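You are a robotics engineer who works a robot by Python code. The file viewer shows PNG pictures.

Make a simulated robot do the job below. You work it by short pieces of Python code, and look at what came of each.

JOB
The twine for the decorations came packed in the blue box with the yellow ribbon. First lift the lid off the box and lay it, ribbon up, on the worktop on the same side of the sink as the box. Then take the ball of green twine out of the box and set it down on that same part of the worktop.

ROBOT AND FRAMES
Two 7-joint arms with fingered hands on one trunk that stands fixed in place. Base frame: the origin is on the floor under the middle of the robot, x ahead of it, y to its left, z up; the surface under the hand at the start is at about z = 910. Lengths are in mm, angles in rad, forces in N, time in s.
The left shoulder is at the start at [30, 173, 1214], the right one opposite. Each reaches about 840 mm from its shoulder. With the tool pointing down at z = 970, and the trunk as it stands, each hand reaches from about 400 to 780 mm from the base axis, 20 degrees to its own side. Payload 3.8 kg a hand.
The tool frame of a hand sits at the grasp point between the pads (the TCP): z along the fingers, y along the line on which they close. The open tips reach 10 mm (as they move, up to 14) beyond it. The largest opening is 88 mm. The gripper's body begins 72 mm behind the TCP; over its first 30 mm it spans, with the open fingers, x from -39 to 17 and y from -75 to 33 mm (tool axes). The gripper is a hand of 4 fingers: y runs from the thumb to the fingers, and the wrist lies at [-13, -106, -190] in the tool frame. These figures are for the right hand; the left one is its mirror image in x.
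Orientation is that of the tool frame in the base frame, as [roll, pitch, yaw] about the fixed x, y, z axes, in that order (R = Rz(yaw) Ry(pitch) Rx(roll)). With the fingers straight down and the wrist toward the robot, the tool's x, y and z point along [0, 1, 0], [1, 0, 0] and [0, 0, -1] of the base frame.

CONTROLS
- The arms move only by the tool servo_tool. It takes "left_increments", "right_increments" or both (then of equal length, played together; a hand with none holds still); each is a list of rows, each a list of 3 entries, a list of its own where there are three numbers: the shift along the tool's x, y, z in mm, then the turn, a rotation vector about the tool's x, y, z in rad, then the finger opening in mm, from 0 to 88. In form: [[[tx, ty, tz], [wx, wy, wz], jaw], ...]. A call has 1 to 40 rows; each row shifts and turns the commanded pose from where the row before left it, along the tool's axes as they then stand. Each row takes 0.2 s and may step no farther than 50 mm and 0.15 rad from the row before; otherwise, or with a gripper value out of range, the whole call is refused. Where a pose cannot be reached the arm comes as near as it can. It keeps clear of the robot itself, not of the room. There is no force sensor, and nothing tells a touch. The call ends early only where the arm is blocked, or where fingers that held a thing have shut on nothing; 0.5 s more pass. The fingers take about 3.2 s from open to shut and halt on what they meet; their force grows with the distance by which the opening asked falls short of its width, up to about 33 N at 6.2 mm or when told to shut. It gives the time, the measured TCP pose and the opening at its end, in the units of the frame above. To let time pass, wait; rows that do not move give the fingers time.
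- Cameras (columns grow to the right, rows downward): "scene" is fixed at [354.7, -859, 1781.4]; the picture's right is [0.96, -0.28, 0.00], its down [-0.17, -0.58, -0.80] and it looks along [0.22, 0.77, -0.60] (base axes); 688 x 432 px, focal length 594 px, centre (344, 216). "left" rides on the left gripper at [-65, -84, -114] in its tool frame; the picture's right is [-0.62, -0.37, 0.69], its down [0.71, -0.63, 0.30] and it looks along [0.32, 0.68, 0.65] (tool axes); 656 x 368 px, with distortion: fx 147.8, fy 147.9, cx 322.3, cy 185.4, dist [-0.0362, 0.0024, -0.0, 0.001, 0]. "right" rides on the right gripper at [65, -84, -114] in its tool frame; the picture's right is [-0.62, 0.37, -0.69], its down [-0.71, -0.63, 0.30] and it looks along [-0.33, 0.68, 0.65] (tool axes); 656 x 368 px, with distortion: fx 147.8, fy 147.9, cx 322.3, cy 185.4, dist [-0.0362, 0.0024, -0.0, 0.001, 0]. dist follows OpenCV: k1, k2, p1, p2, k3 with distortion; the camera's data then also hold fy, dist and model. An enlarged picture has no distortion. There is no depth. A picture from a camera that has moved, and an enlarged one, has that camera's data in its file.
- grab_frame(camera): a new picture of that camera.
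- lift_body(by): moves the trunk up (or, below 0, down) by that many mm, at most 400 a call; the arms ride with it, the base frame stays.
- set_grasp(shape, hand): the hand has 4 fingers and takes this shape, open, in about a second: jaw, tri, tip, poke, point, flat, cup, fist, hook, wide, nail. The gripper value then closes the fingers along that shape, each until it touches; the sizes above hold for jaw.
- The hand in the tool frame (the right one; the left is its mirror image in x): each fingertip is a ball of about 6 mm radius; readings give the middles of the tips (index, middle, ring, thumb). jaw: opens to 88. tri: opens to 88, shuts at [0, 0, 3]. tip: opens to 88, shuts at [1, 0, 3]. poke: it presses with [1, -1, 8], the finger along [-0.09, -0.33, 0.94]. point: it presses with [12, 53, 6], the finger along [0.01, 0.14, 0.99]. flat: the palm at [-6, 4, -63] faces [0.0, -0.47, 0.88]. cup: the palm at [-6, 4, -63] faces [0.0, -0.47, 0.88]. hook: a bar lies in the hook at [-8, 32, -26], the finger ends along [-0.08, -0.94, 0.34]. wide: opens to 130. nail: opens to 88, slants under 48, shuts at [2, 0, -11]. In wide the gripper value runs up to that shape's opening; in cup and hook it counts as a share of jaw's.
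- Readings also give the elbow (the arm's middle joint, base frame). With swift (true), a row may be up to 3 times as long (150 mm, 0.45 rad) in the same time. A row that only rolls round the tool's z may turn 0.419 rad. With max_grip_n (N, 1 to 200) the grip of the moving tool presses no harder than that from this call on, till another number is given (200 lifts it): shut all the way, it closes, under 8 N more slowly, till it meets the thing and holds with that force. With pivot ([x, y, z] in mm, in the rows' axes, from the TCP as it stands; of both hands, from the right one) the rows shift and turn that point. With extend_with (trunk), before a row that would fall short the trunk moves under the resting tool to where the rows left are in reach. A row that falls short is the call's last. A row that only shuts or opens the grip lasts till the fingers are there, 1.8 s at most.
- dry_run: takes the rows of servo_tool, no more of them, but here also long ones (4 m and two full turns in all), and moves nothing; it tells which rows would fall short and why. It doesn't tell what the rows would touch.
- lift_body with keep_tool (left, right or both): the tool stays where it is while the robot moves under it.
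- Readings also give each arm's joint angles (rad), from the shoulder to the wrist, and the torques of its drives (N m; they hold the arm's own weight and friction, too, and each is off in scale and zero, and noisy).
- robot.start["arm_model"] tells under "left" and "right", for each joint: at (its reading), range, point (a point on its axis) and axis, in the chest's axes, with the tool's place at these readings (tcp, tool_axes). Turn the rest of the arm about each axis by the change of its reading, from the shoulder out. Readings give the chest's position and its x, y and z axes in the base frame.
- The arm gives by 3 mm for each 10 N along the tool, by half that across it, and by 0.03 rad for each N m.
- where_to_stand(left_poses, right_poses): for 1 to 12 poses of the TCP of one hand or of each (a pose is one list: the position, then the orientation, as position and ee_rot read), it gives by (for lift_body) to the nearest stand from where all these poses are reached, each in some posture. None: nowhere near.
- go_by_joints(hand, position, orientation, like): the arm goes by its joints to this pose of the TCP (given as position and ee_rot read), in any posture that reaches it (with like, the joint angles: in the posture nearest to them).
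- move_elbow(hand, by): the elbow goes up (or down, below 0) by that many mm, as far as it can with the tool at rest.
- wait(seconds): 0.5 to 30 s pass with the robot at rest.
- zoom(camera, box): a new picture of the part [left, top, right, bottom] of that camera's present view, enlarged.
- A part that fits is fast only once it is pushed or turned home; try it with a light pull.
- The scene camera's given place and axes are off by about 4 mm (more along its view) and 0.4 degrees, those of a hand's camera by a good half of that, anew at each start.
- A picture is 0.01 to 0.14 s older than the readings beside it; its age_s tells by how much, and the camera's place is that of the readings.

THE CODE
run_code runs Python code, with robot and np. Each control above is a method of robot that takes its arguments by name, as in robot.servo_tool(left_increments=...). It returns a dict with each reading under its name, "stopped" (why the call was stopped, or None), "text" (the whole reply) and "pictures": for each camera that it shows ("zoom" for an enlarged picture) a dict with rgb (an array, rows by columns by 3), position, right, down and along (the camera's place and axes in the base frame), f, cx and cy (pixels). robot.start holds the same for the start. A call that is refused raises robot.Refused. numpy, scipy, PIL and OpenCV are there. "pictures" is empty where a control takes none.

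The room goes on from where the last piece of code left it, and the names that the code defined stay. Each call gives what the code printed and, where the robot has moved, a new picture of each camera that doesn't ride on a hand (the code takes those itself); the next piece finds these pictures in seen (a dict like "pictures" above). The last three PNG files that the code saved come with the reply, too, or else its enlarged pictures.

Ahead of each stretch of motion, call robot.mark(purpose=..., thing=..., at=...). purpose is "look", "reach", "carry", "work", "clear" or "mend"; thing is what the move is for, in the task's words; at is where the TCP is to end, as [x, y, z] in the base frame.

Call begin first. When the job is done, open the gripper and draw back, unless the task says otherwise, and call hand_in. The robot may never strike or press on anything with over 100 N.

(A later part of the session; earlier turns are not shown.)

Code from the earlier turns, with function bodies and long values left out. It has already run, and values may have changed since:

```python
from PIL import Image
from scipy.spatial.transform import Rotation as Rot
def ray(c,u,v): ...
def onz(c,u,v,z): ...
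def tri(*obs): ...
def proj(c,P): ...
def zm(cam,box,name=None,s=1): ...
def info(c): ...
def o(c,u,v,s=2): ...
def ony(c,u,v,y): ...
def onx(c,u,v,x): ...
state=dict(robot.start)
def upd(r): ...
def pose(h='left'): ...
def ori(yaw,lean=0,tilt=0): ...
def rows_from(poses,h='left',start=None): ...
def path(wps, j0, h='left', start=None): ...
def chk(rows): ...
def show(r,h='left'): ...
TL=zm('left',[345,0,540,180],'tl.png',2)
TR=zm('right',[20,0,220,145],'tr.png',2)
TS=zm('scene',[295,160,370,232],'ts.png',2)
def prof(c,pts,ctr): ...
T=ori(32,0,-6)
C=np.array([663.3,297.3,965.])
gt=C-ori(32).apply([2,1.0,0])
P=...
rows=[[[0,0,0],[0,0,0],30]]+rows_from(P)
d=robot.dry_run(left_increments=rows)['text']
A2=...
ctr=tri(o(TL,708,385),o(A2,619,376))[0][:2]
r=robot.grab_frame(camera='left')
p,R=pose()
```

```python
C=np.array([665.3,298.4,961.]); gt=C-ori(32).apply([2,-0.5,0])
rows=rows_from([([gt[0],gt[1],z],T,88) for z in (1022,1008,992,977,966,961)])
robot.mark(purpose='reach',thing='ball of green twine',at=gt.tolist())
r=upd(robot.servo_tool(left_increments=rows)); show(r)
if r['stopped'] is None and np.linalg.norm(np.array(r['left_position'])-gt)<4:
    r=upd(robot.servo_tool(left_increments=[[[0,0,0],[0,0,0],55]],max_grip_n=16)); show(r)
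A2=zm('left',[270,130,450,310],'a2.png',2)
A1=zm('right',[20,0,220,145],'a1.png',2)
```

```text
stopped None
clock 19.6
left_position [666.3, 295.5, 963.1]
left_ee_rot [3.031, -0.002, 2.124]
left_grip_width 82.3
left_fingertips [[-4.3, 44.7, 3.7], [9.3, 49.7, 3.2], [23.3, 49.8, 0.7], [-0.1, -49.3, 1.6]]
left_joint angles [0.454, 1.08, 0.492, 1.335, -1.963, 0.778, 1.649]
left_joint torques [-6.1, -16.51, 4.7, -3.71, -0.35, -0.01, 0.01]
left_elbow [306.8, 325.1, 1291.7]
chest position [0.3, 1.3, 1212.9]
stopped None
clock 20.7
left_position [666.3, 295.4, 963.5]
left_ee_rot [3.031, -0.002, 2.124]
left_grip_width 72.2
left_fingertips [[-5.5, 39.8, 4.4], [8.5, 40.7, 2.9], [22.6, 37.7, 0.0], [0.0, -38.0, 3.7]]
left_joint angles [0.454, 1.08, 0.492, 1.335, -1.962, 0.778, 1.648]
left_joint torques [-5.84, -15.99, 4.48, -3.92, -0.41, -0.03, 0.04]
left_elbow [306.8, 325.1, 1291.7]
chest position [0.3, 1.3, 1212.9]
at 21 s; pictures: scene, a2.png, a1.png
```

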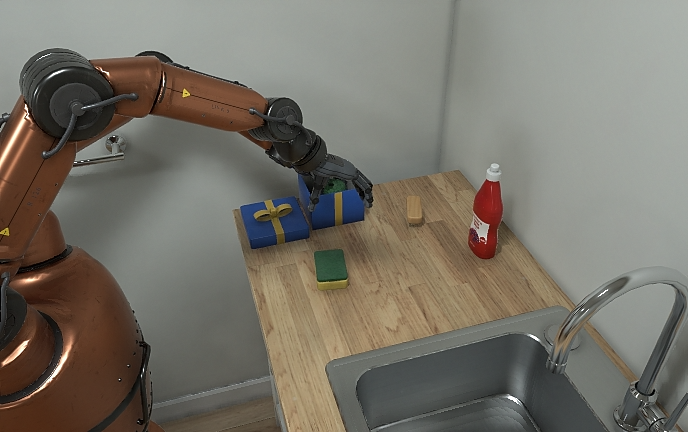

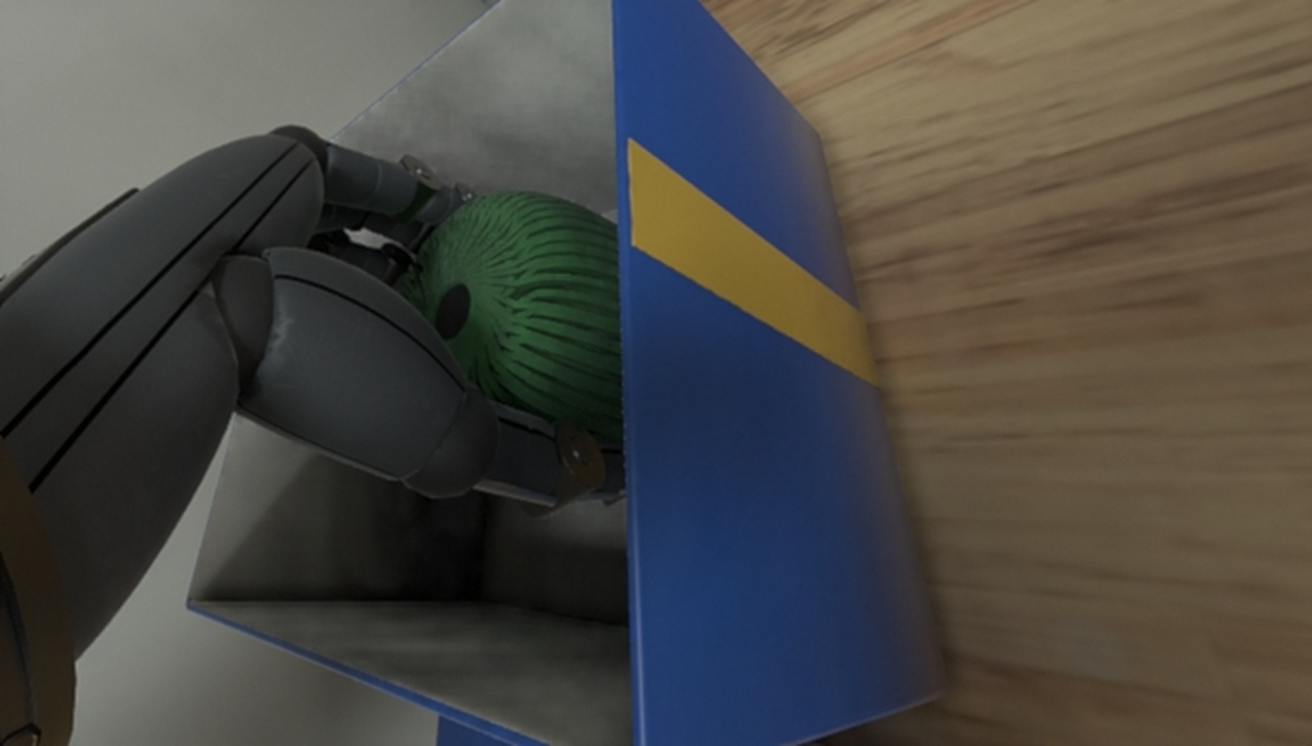

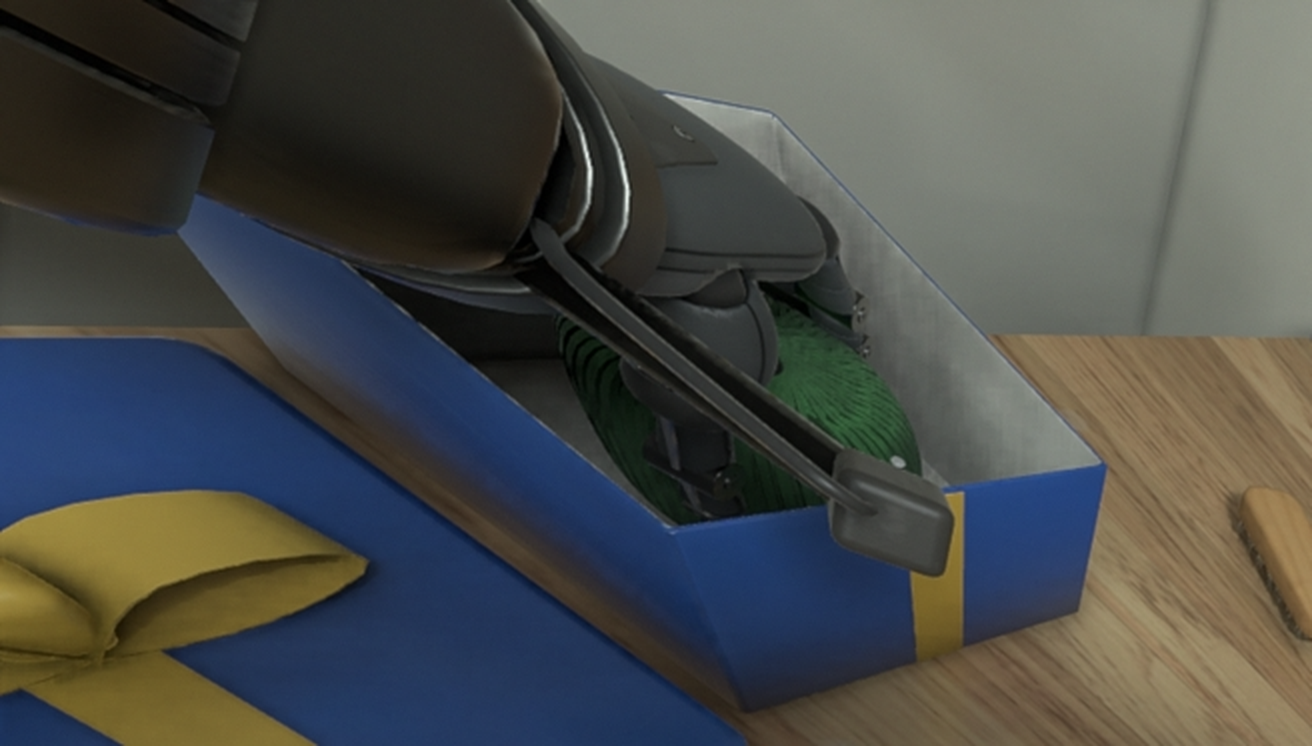

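```python
pt,Rt=pose()
robot.mark(purpose='carry',thing='ball of green twine',at=[715,150,961])
rows=rows_from([(pt+[0,0,dz],Rt,55) for dz in (4,14,32,55,80,103,118,124)])
r=upd(robot.servo_tool(left_increments=rows)); show(r)
A2=zm('left',[270,130,450,310],'a2.png',2)
A1=zm('right',[20,0,220,145],'a1.png',2)
```

```text
stopped None
clock 22.9
left_position [664.7, 298.2, 1089.2]
left_ee_rot [3.031, -0.002, 2.123]
left_grip_width 71.2
left_fingertips [[-5.5, 39.8, 4.4], [8.5, 40.7, 2.9], [22.9, 37.1, 0.4], [0.0, -38.0, 3.7]]
left_joint angles [0.438, 0.862, 0.597, 1.356, -1.693, 0.871, 1.393]
left_joint torques [-6.16, -15.59, 4.85, -4.95, -0.51, -0.17, 0.05]
left_elbow [280.0, 325.1, 1357.6]
chest position [0.5, 1.5, 1212.3]
at 23 s; pictures: scene, a2.png, a1.png
```

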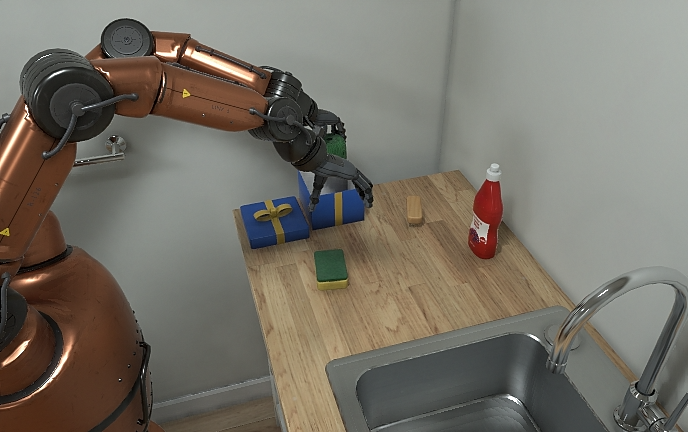

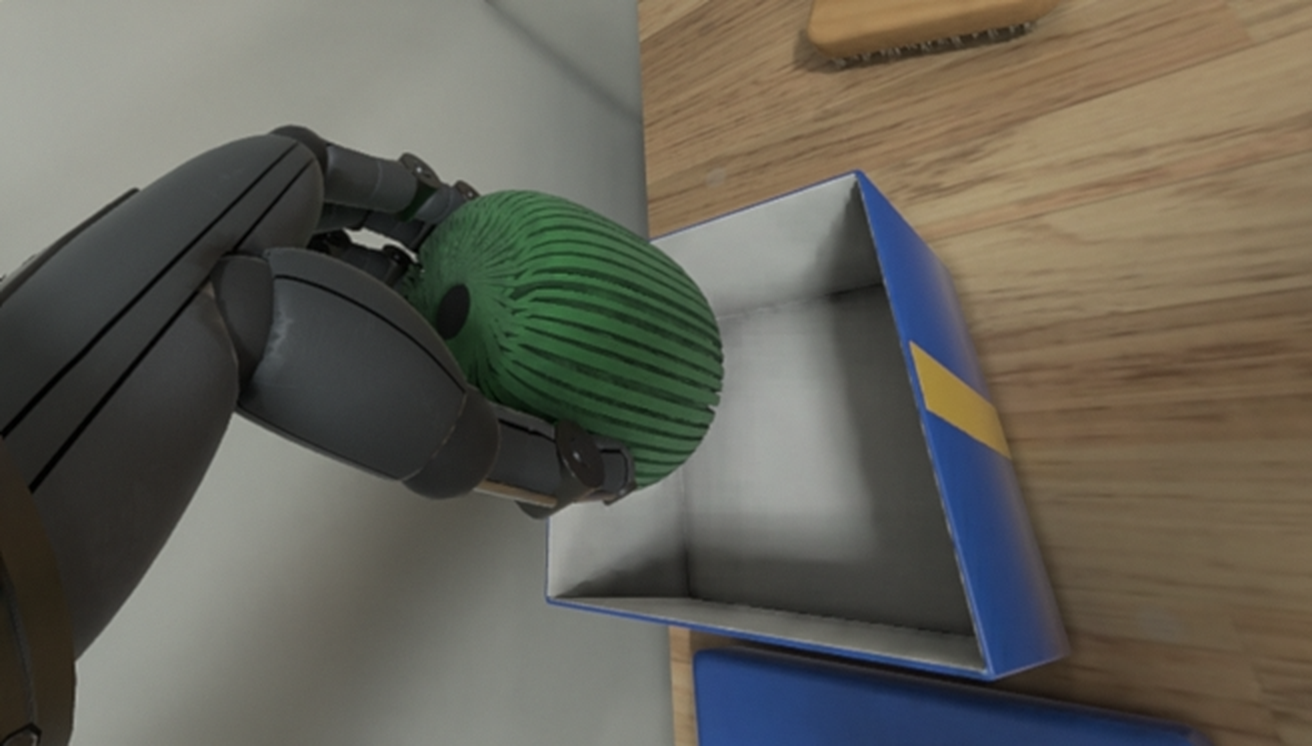

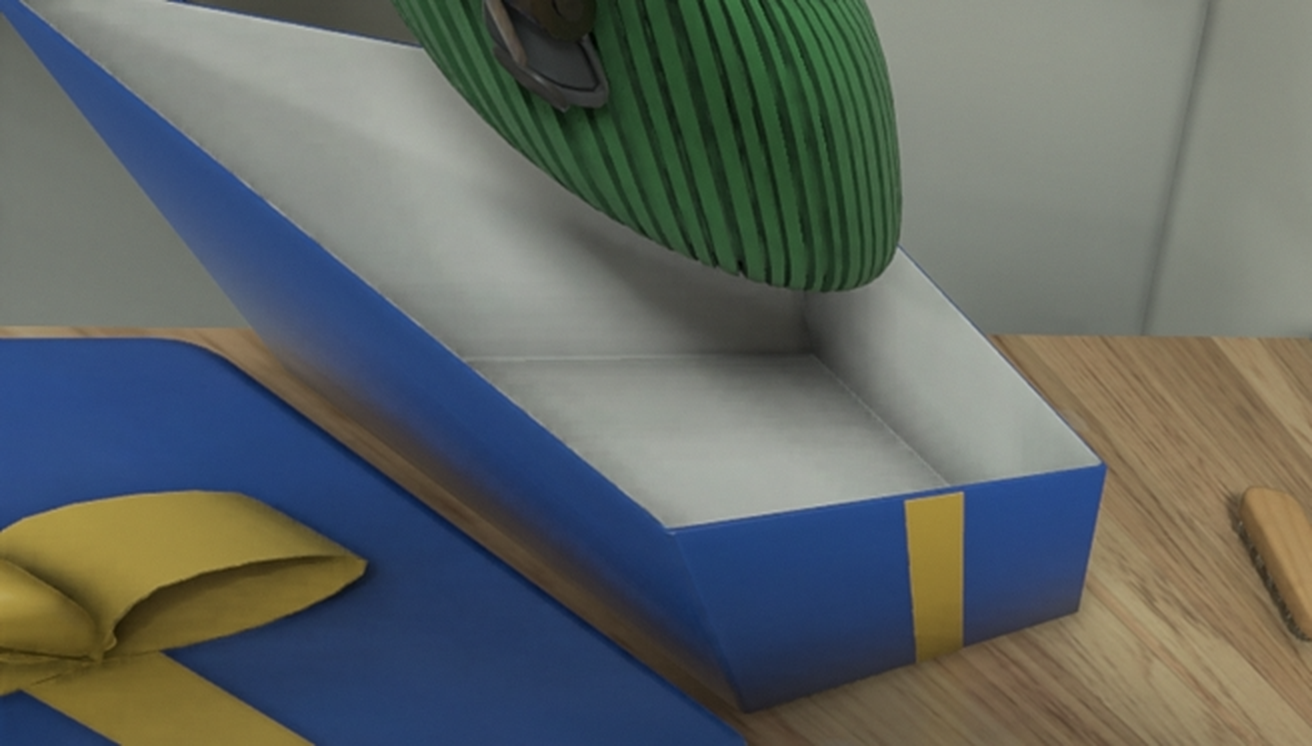

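```python
Z=lambda a: Rot.from_euler('z',a,degrees=True)*Rt
P=path([([690,232,1091],Z(-16),55,3),([716,168,1082],Z(-30),55,3),([720,155,1035],Z(-32),55,3),([720,155,976],Z(-32),55,3),([720,155,961],Z(-32),55,3)],55)
print([p[0].round().tolist() for p in P])
rows=rows_from(P);chk(rows)
d=robot.dry_run(left_increments=rows)['text'];print(d)
if 'every row' in d:
    r=upd(robot.servo_tool(left_increments=rows)); show(r)
    A2=zm('left',[270,130,450,310],'a2.png',2)
    S1=zm('scene',[300,170,430,290],'s1.png',2)
```

```text
[[669.0, 286.0, 1090.0], [680.0, 259.0, 1091.0], [690.0, 232.0, 1091.0], [700.0, 207.0, 1090.0], [710.0, 183.0, 1087.0], [716.0, 168.0, 1082.0], [718.0, 161.0, 1071.0], [719.0, 157.0, 1054.0], [720.0, 155.0, 1035.0], [720.0, 155.0, 1014.0], [720.0, 155.0, 991.0], [720.0, 155.0, 976.0], [720.0, 155.0, 969.0], [720.0, 155.0, 963.0], [720.0, 155.0, 961.0]]
15 max step 29.0 0.115
every row is in reach
left fingertips at the last pose, as now bent (base frame): [[762.0, 149.0, 961.0], [763.0, 163.0, 962.0], [758.0, 177.0, 964.0], [684.0, 154.0, 953.0]]
stopped None
clock 26.3
left_position [722.0, 153.3, 960.1]
left_ee_rot [3.031, -0.002, 1.572]
left_grip_width 69.7
left_fingertips [[-5.5, 39.8, 4.4], [8.8, 40.2, 4.1], [22.9, 37.1, 0.4], [-0.9, -38.5, 3.0]]
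left_joint angles [0.323, 1.278, 0.614, 1.07, -1.777, 0.552, 0.995]
left_joint torques [-6.56, -17.79, 4.98, -3.44, -0.35, -0.46, 0.09]
left_elbow [334.8, 272.8, 1247.2]
chest position [1.6, -0.7, 1214.0]
at 26 s; pictures: scene, a2.png, s1.png
```

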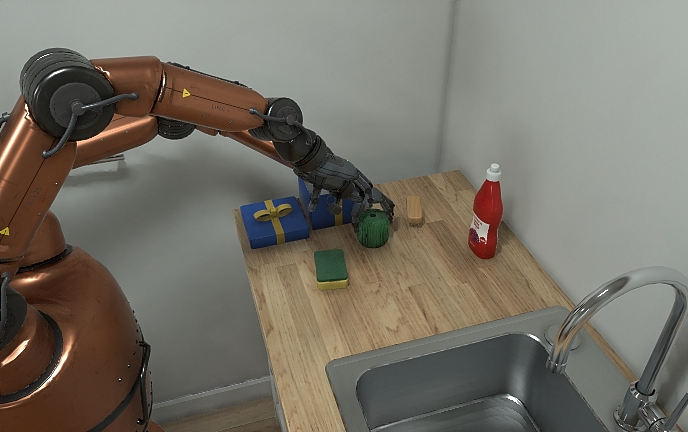

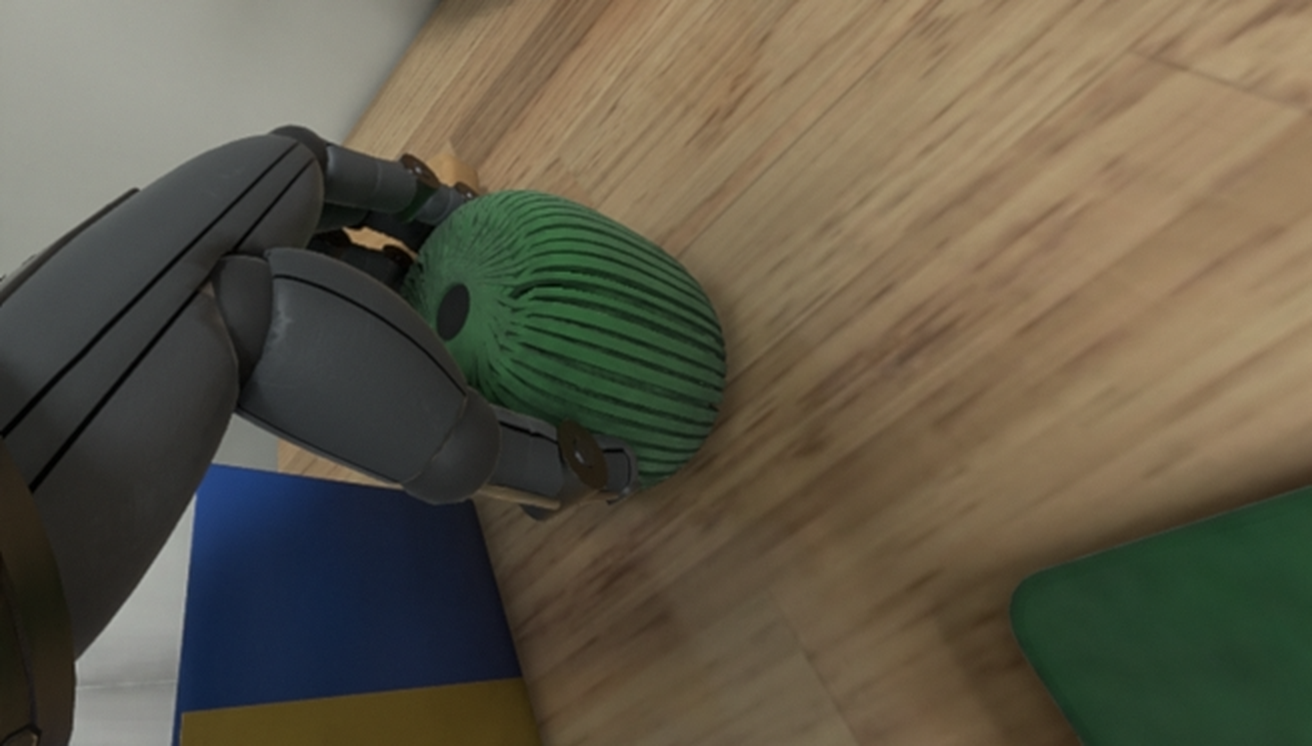

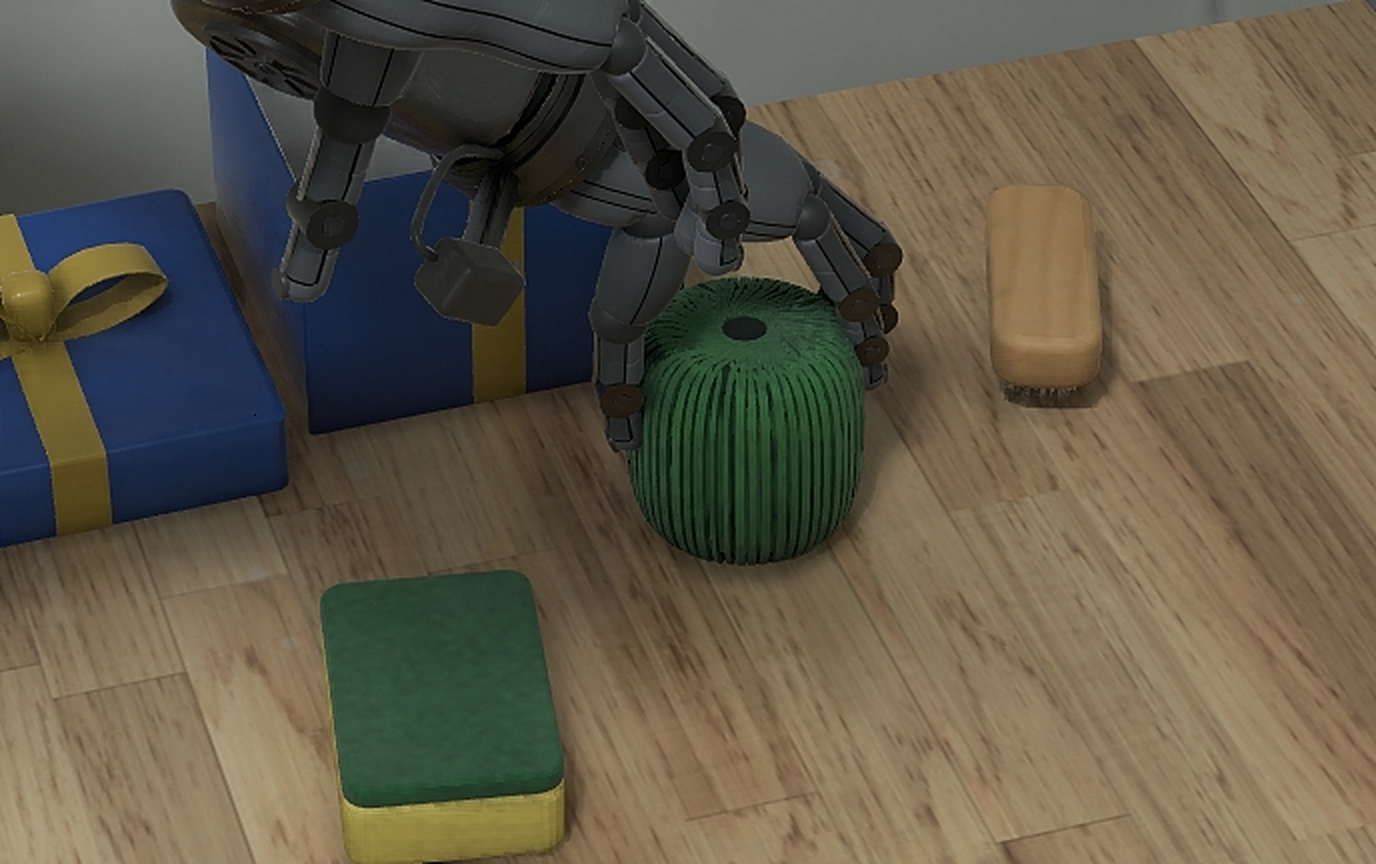

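```python
p,R=pose()
end=[660,195,1115]
rows=[[[0,0,0],[0,0,0],88]]+rows_from(path([(p+[0,0,55],R,88,4),(end,R,88,5)],88));chk(rows)
d=robot.dry_run(left_increments=rows)['text'];print(d)
if 'every row' in d:
    robot.mark(purpose='clear',thing='ball of green twine',at=end)
    r=upd(robot.servo_tool(left_increments=rows)); show(r)
    S1=zm('scene',[225,140,440,300],'s1.png',2)
    L3=robot.grab_frame(camera='left')['pictures']['left']
    Image.fromarray(L3['rgb']).resize((1312,736),Image.LANCZOS).save('l.png')
```

```text
10 max step 33.9 0.0
every row is in reach
left fingertips at the last pose, as now bent (base frame): [[700.0, 191.0, 1115.0], [700.0, 205.0, 1115.0], [696.0, 219.0, 1119.0], [622.0, 195.0, 1108.0]]
stopped None
clock 29.7
left_position [657.2, 194.9, 1115.4]
left_ee_rot [3.029, 0.0, 1.572]
left_grip_width 85.5
left_fingertips [[-5.4, 49.1, 3.0], [8.6, 49.7, 3.5], [24.1, 49.9, 0.1], [-0.3, -50.2, 0.6]]
left_joint angles [0.466, 0.826, 0.742, 1.468, -1.555, 0.653, 0.918]
left_joint torques [-5.3, -14.73, 5.72, -4.42, -0.18, -0.27, -0.04]
left_elbow [268.7, 328.9, 1369.1]
chest position [0.4, 0.0, 1213.9]
at 30 s; pictures: scene, s1.png, l.png
```

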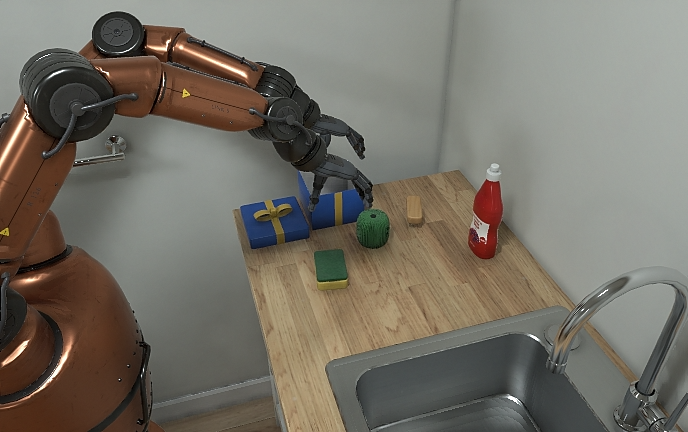

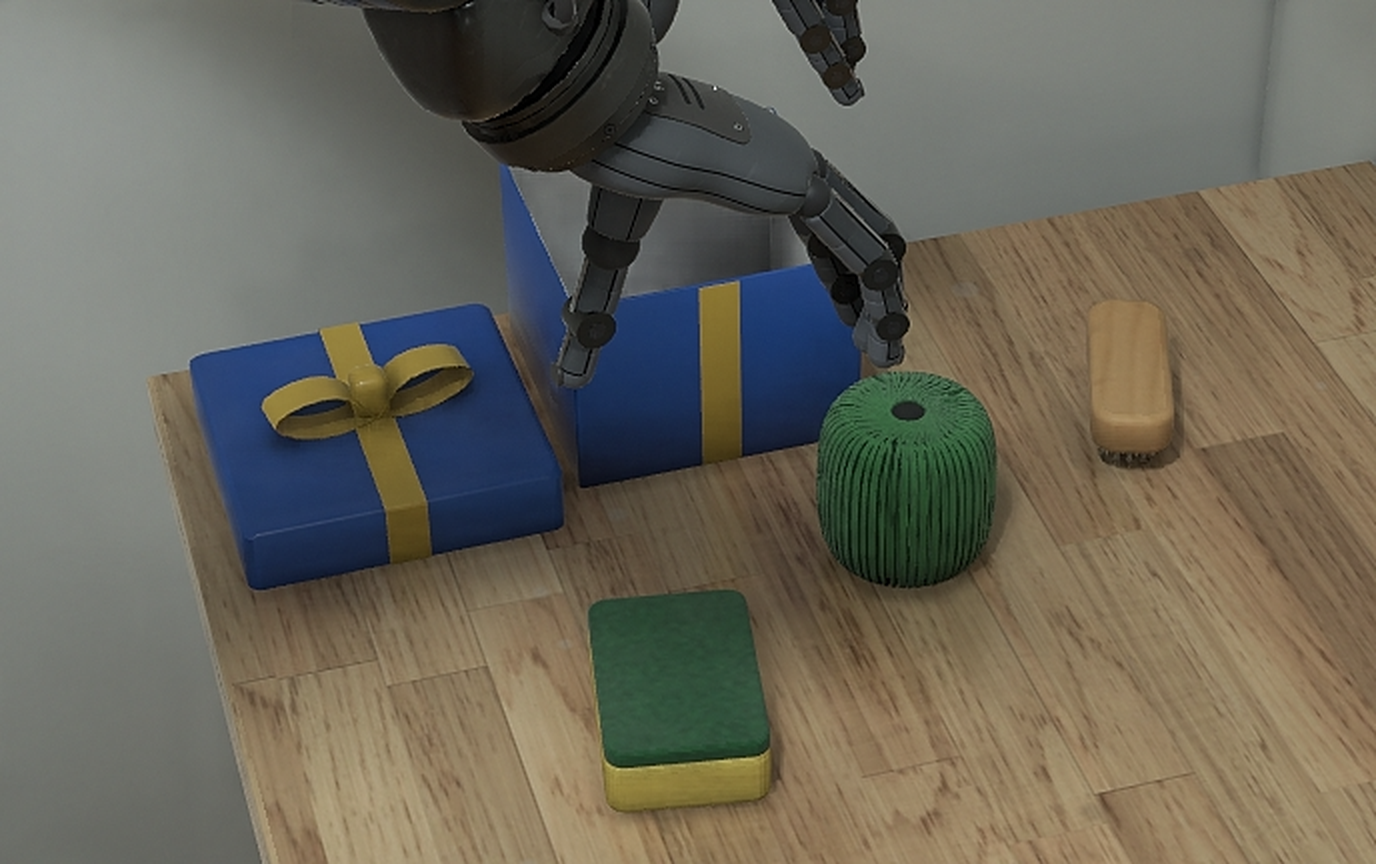

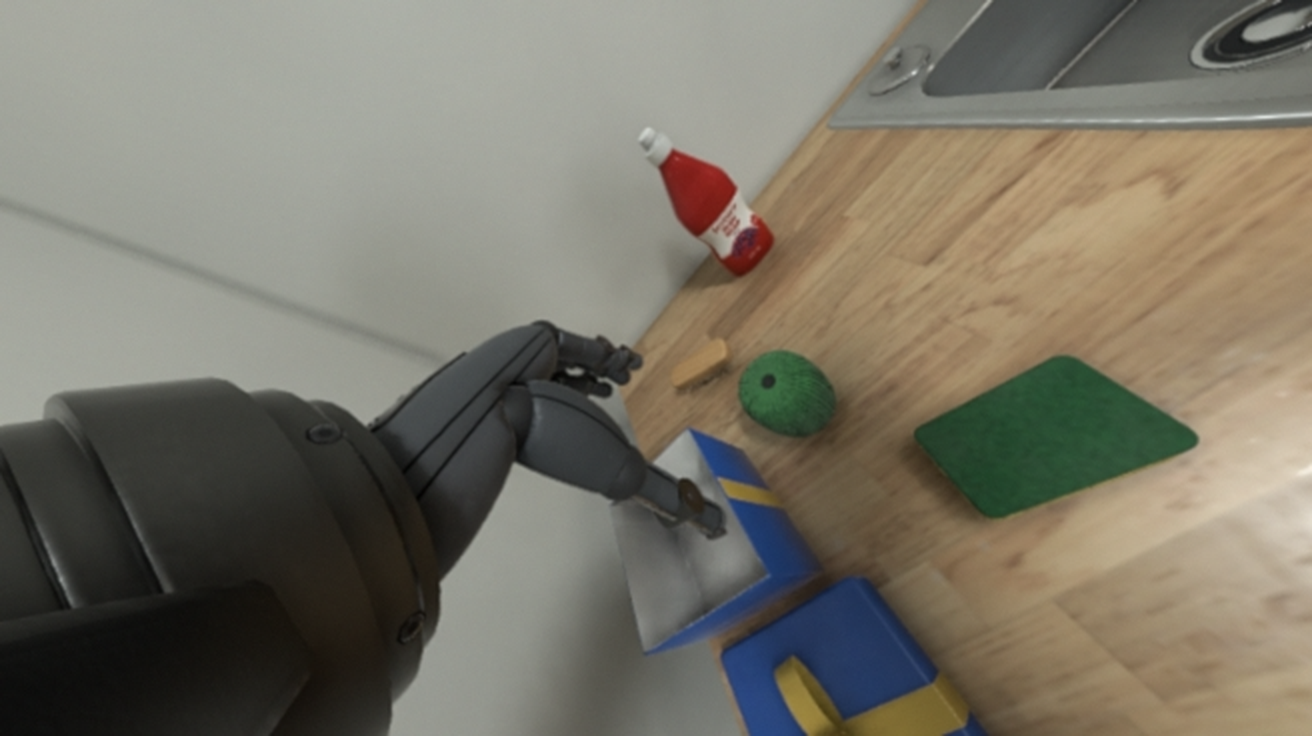

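Request:
hand_in()

```text
Handed in.
```

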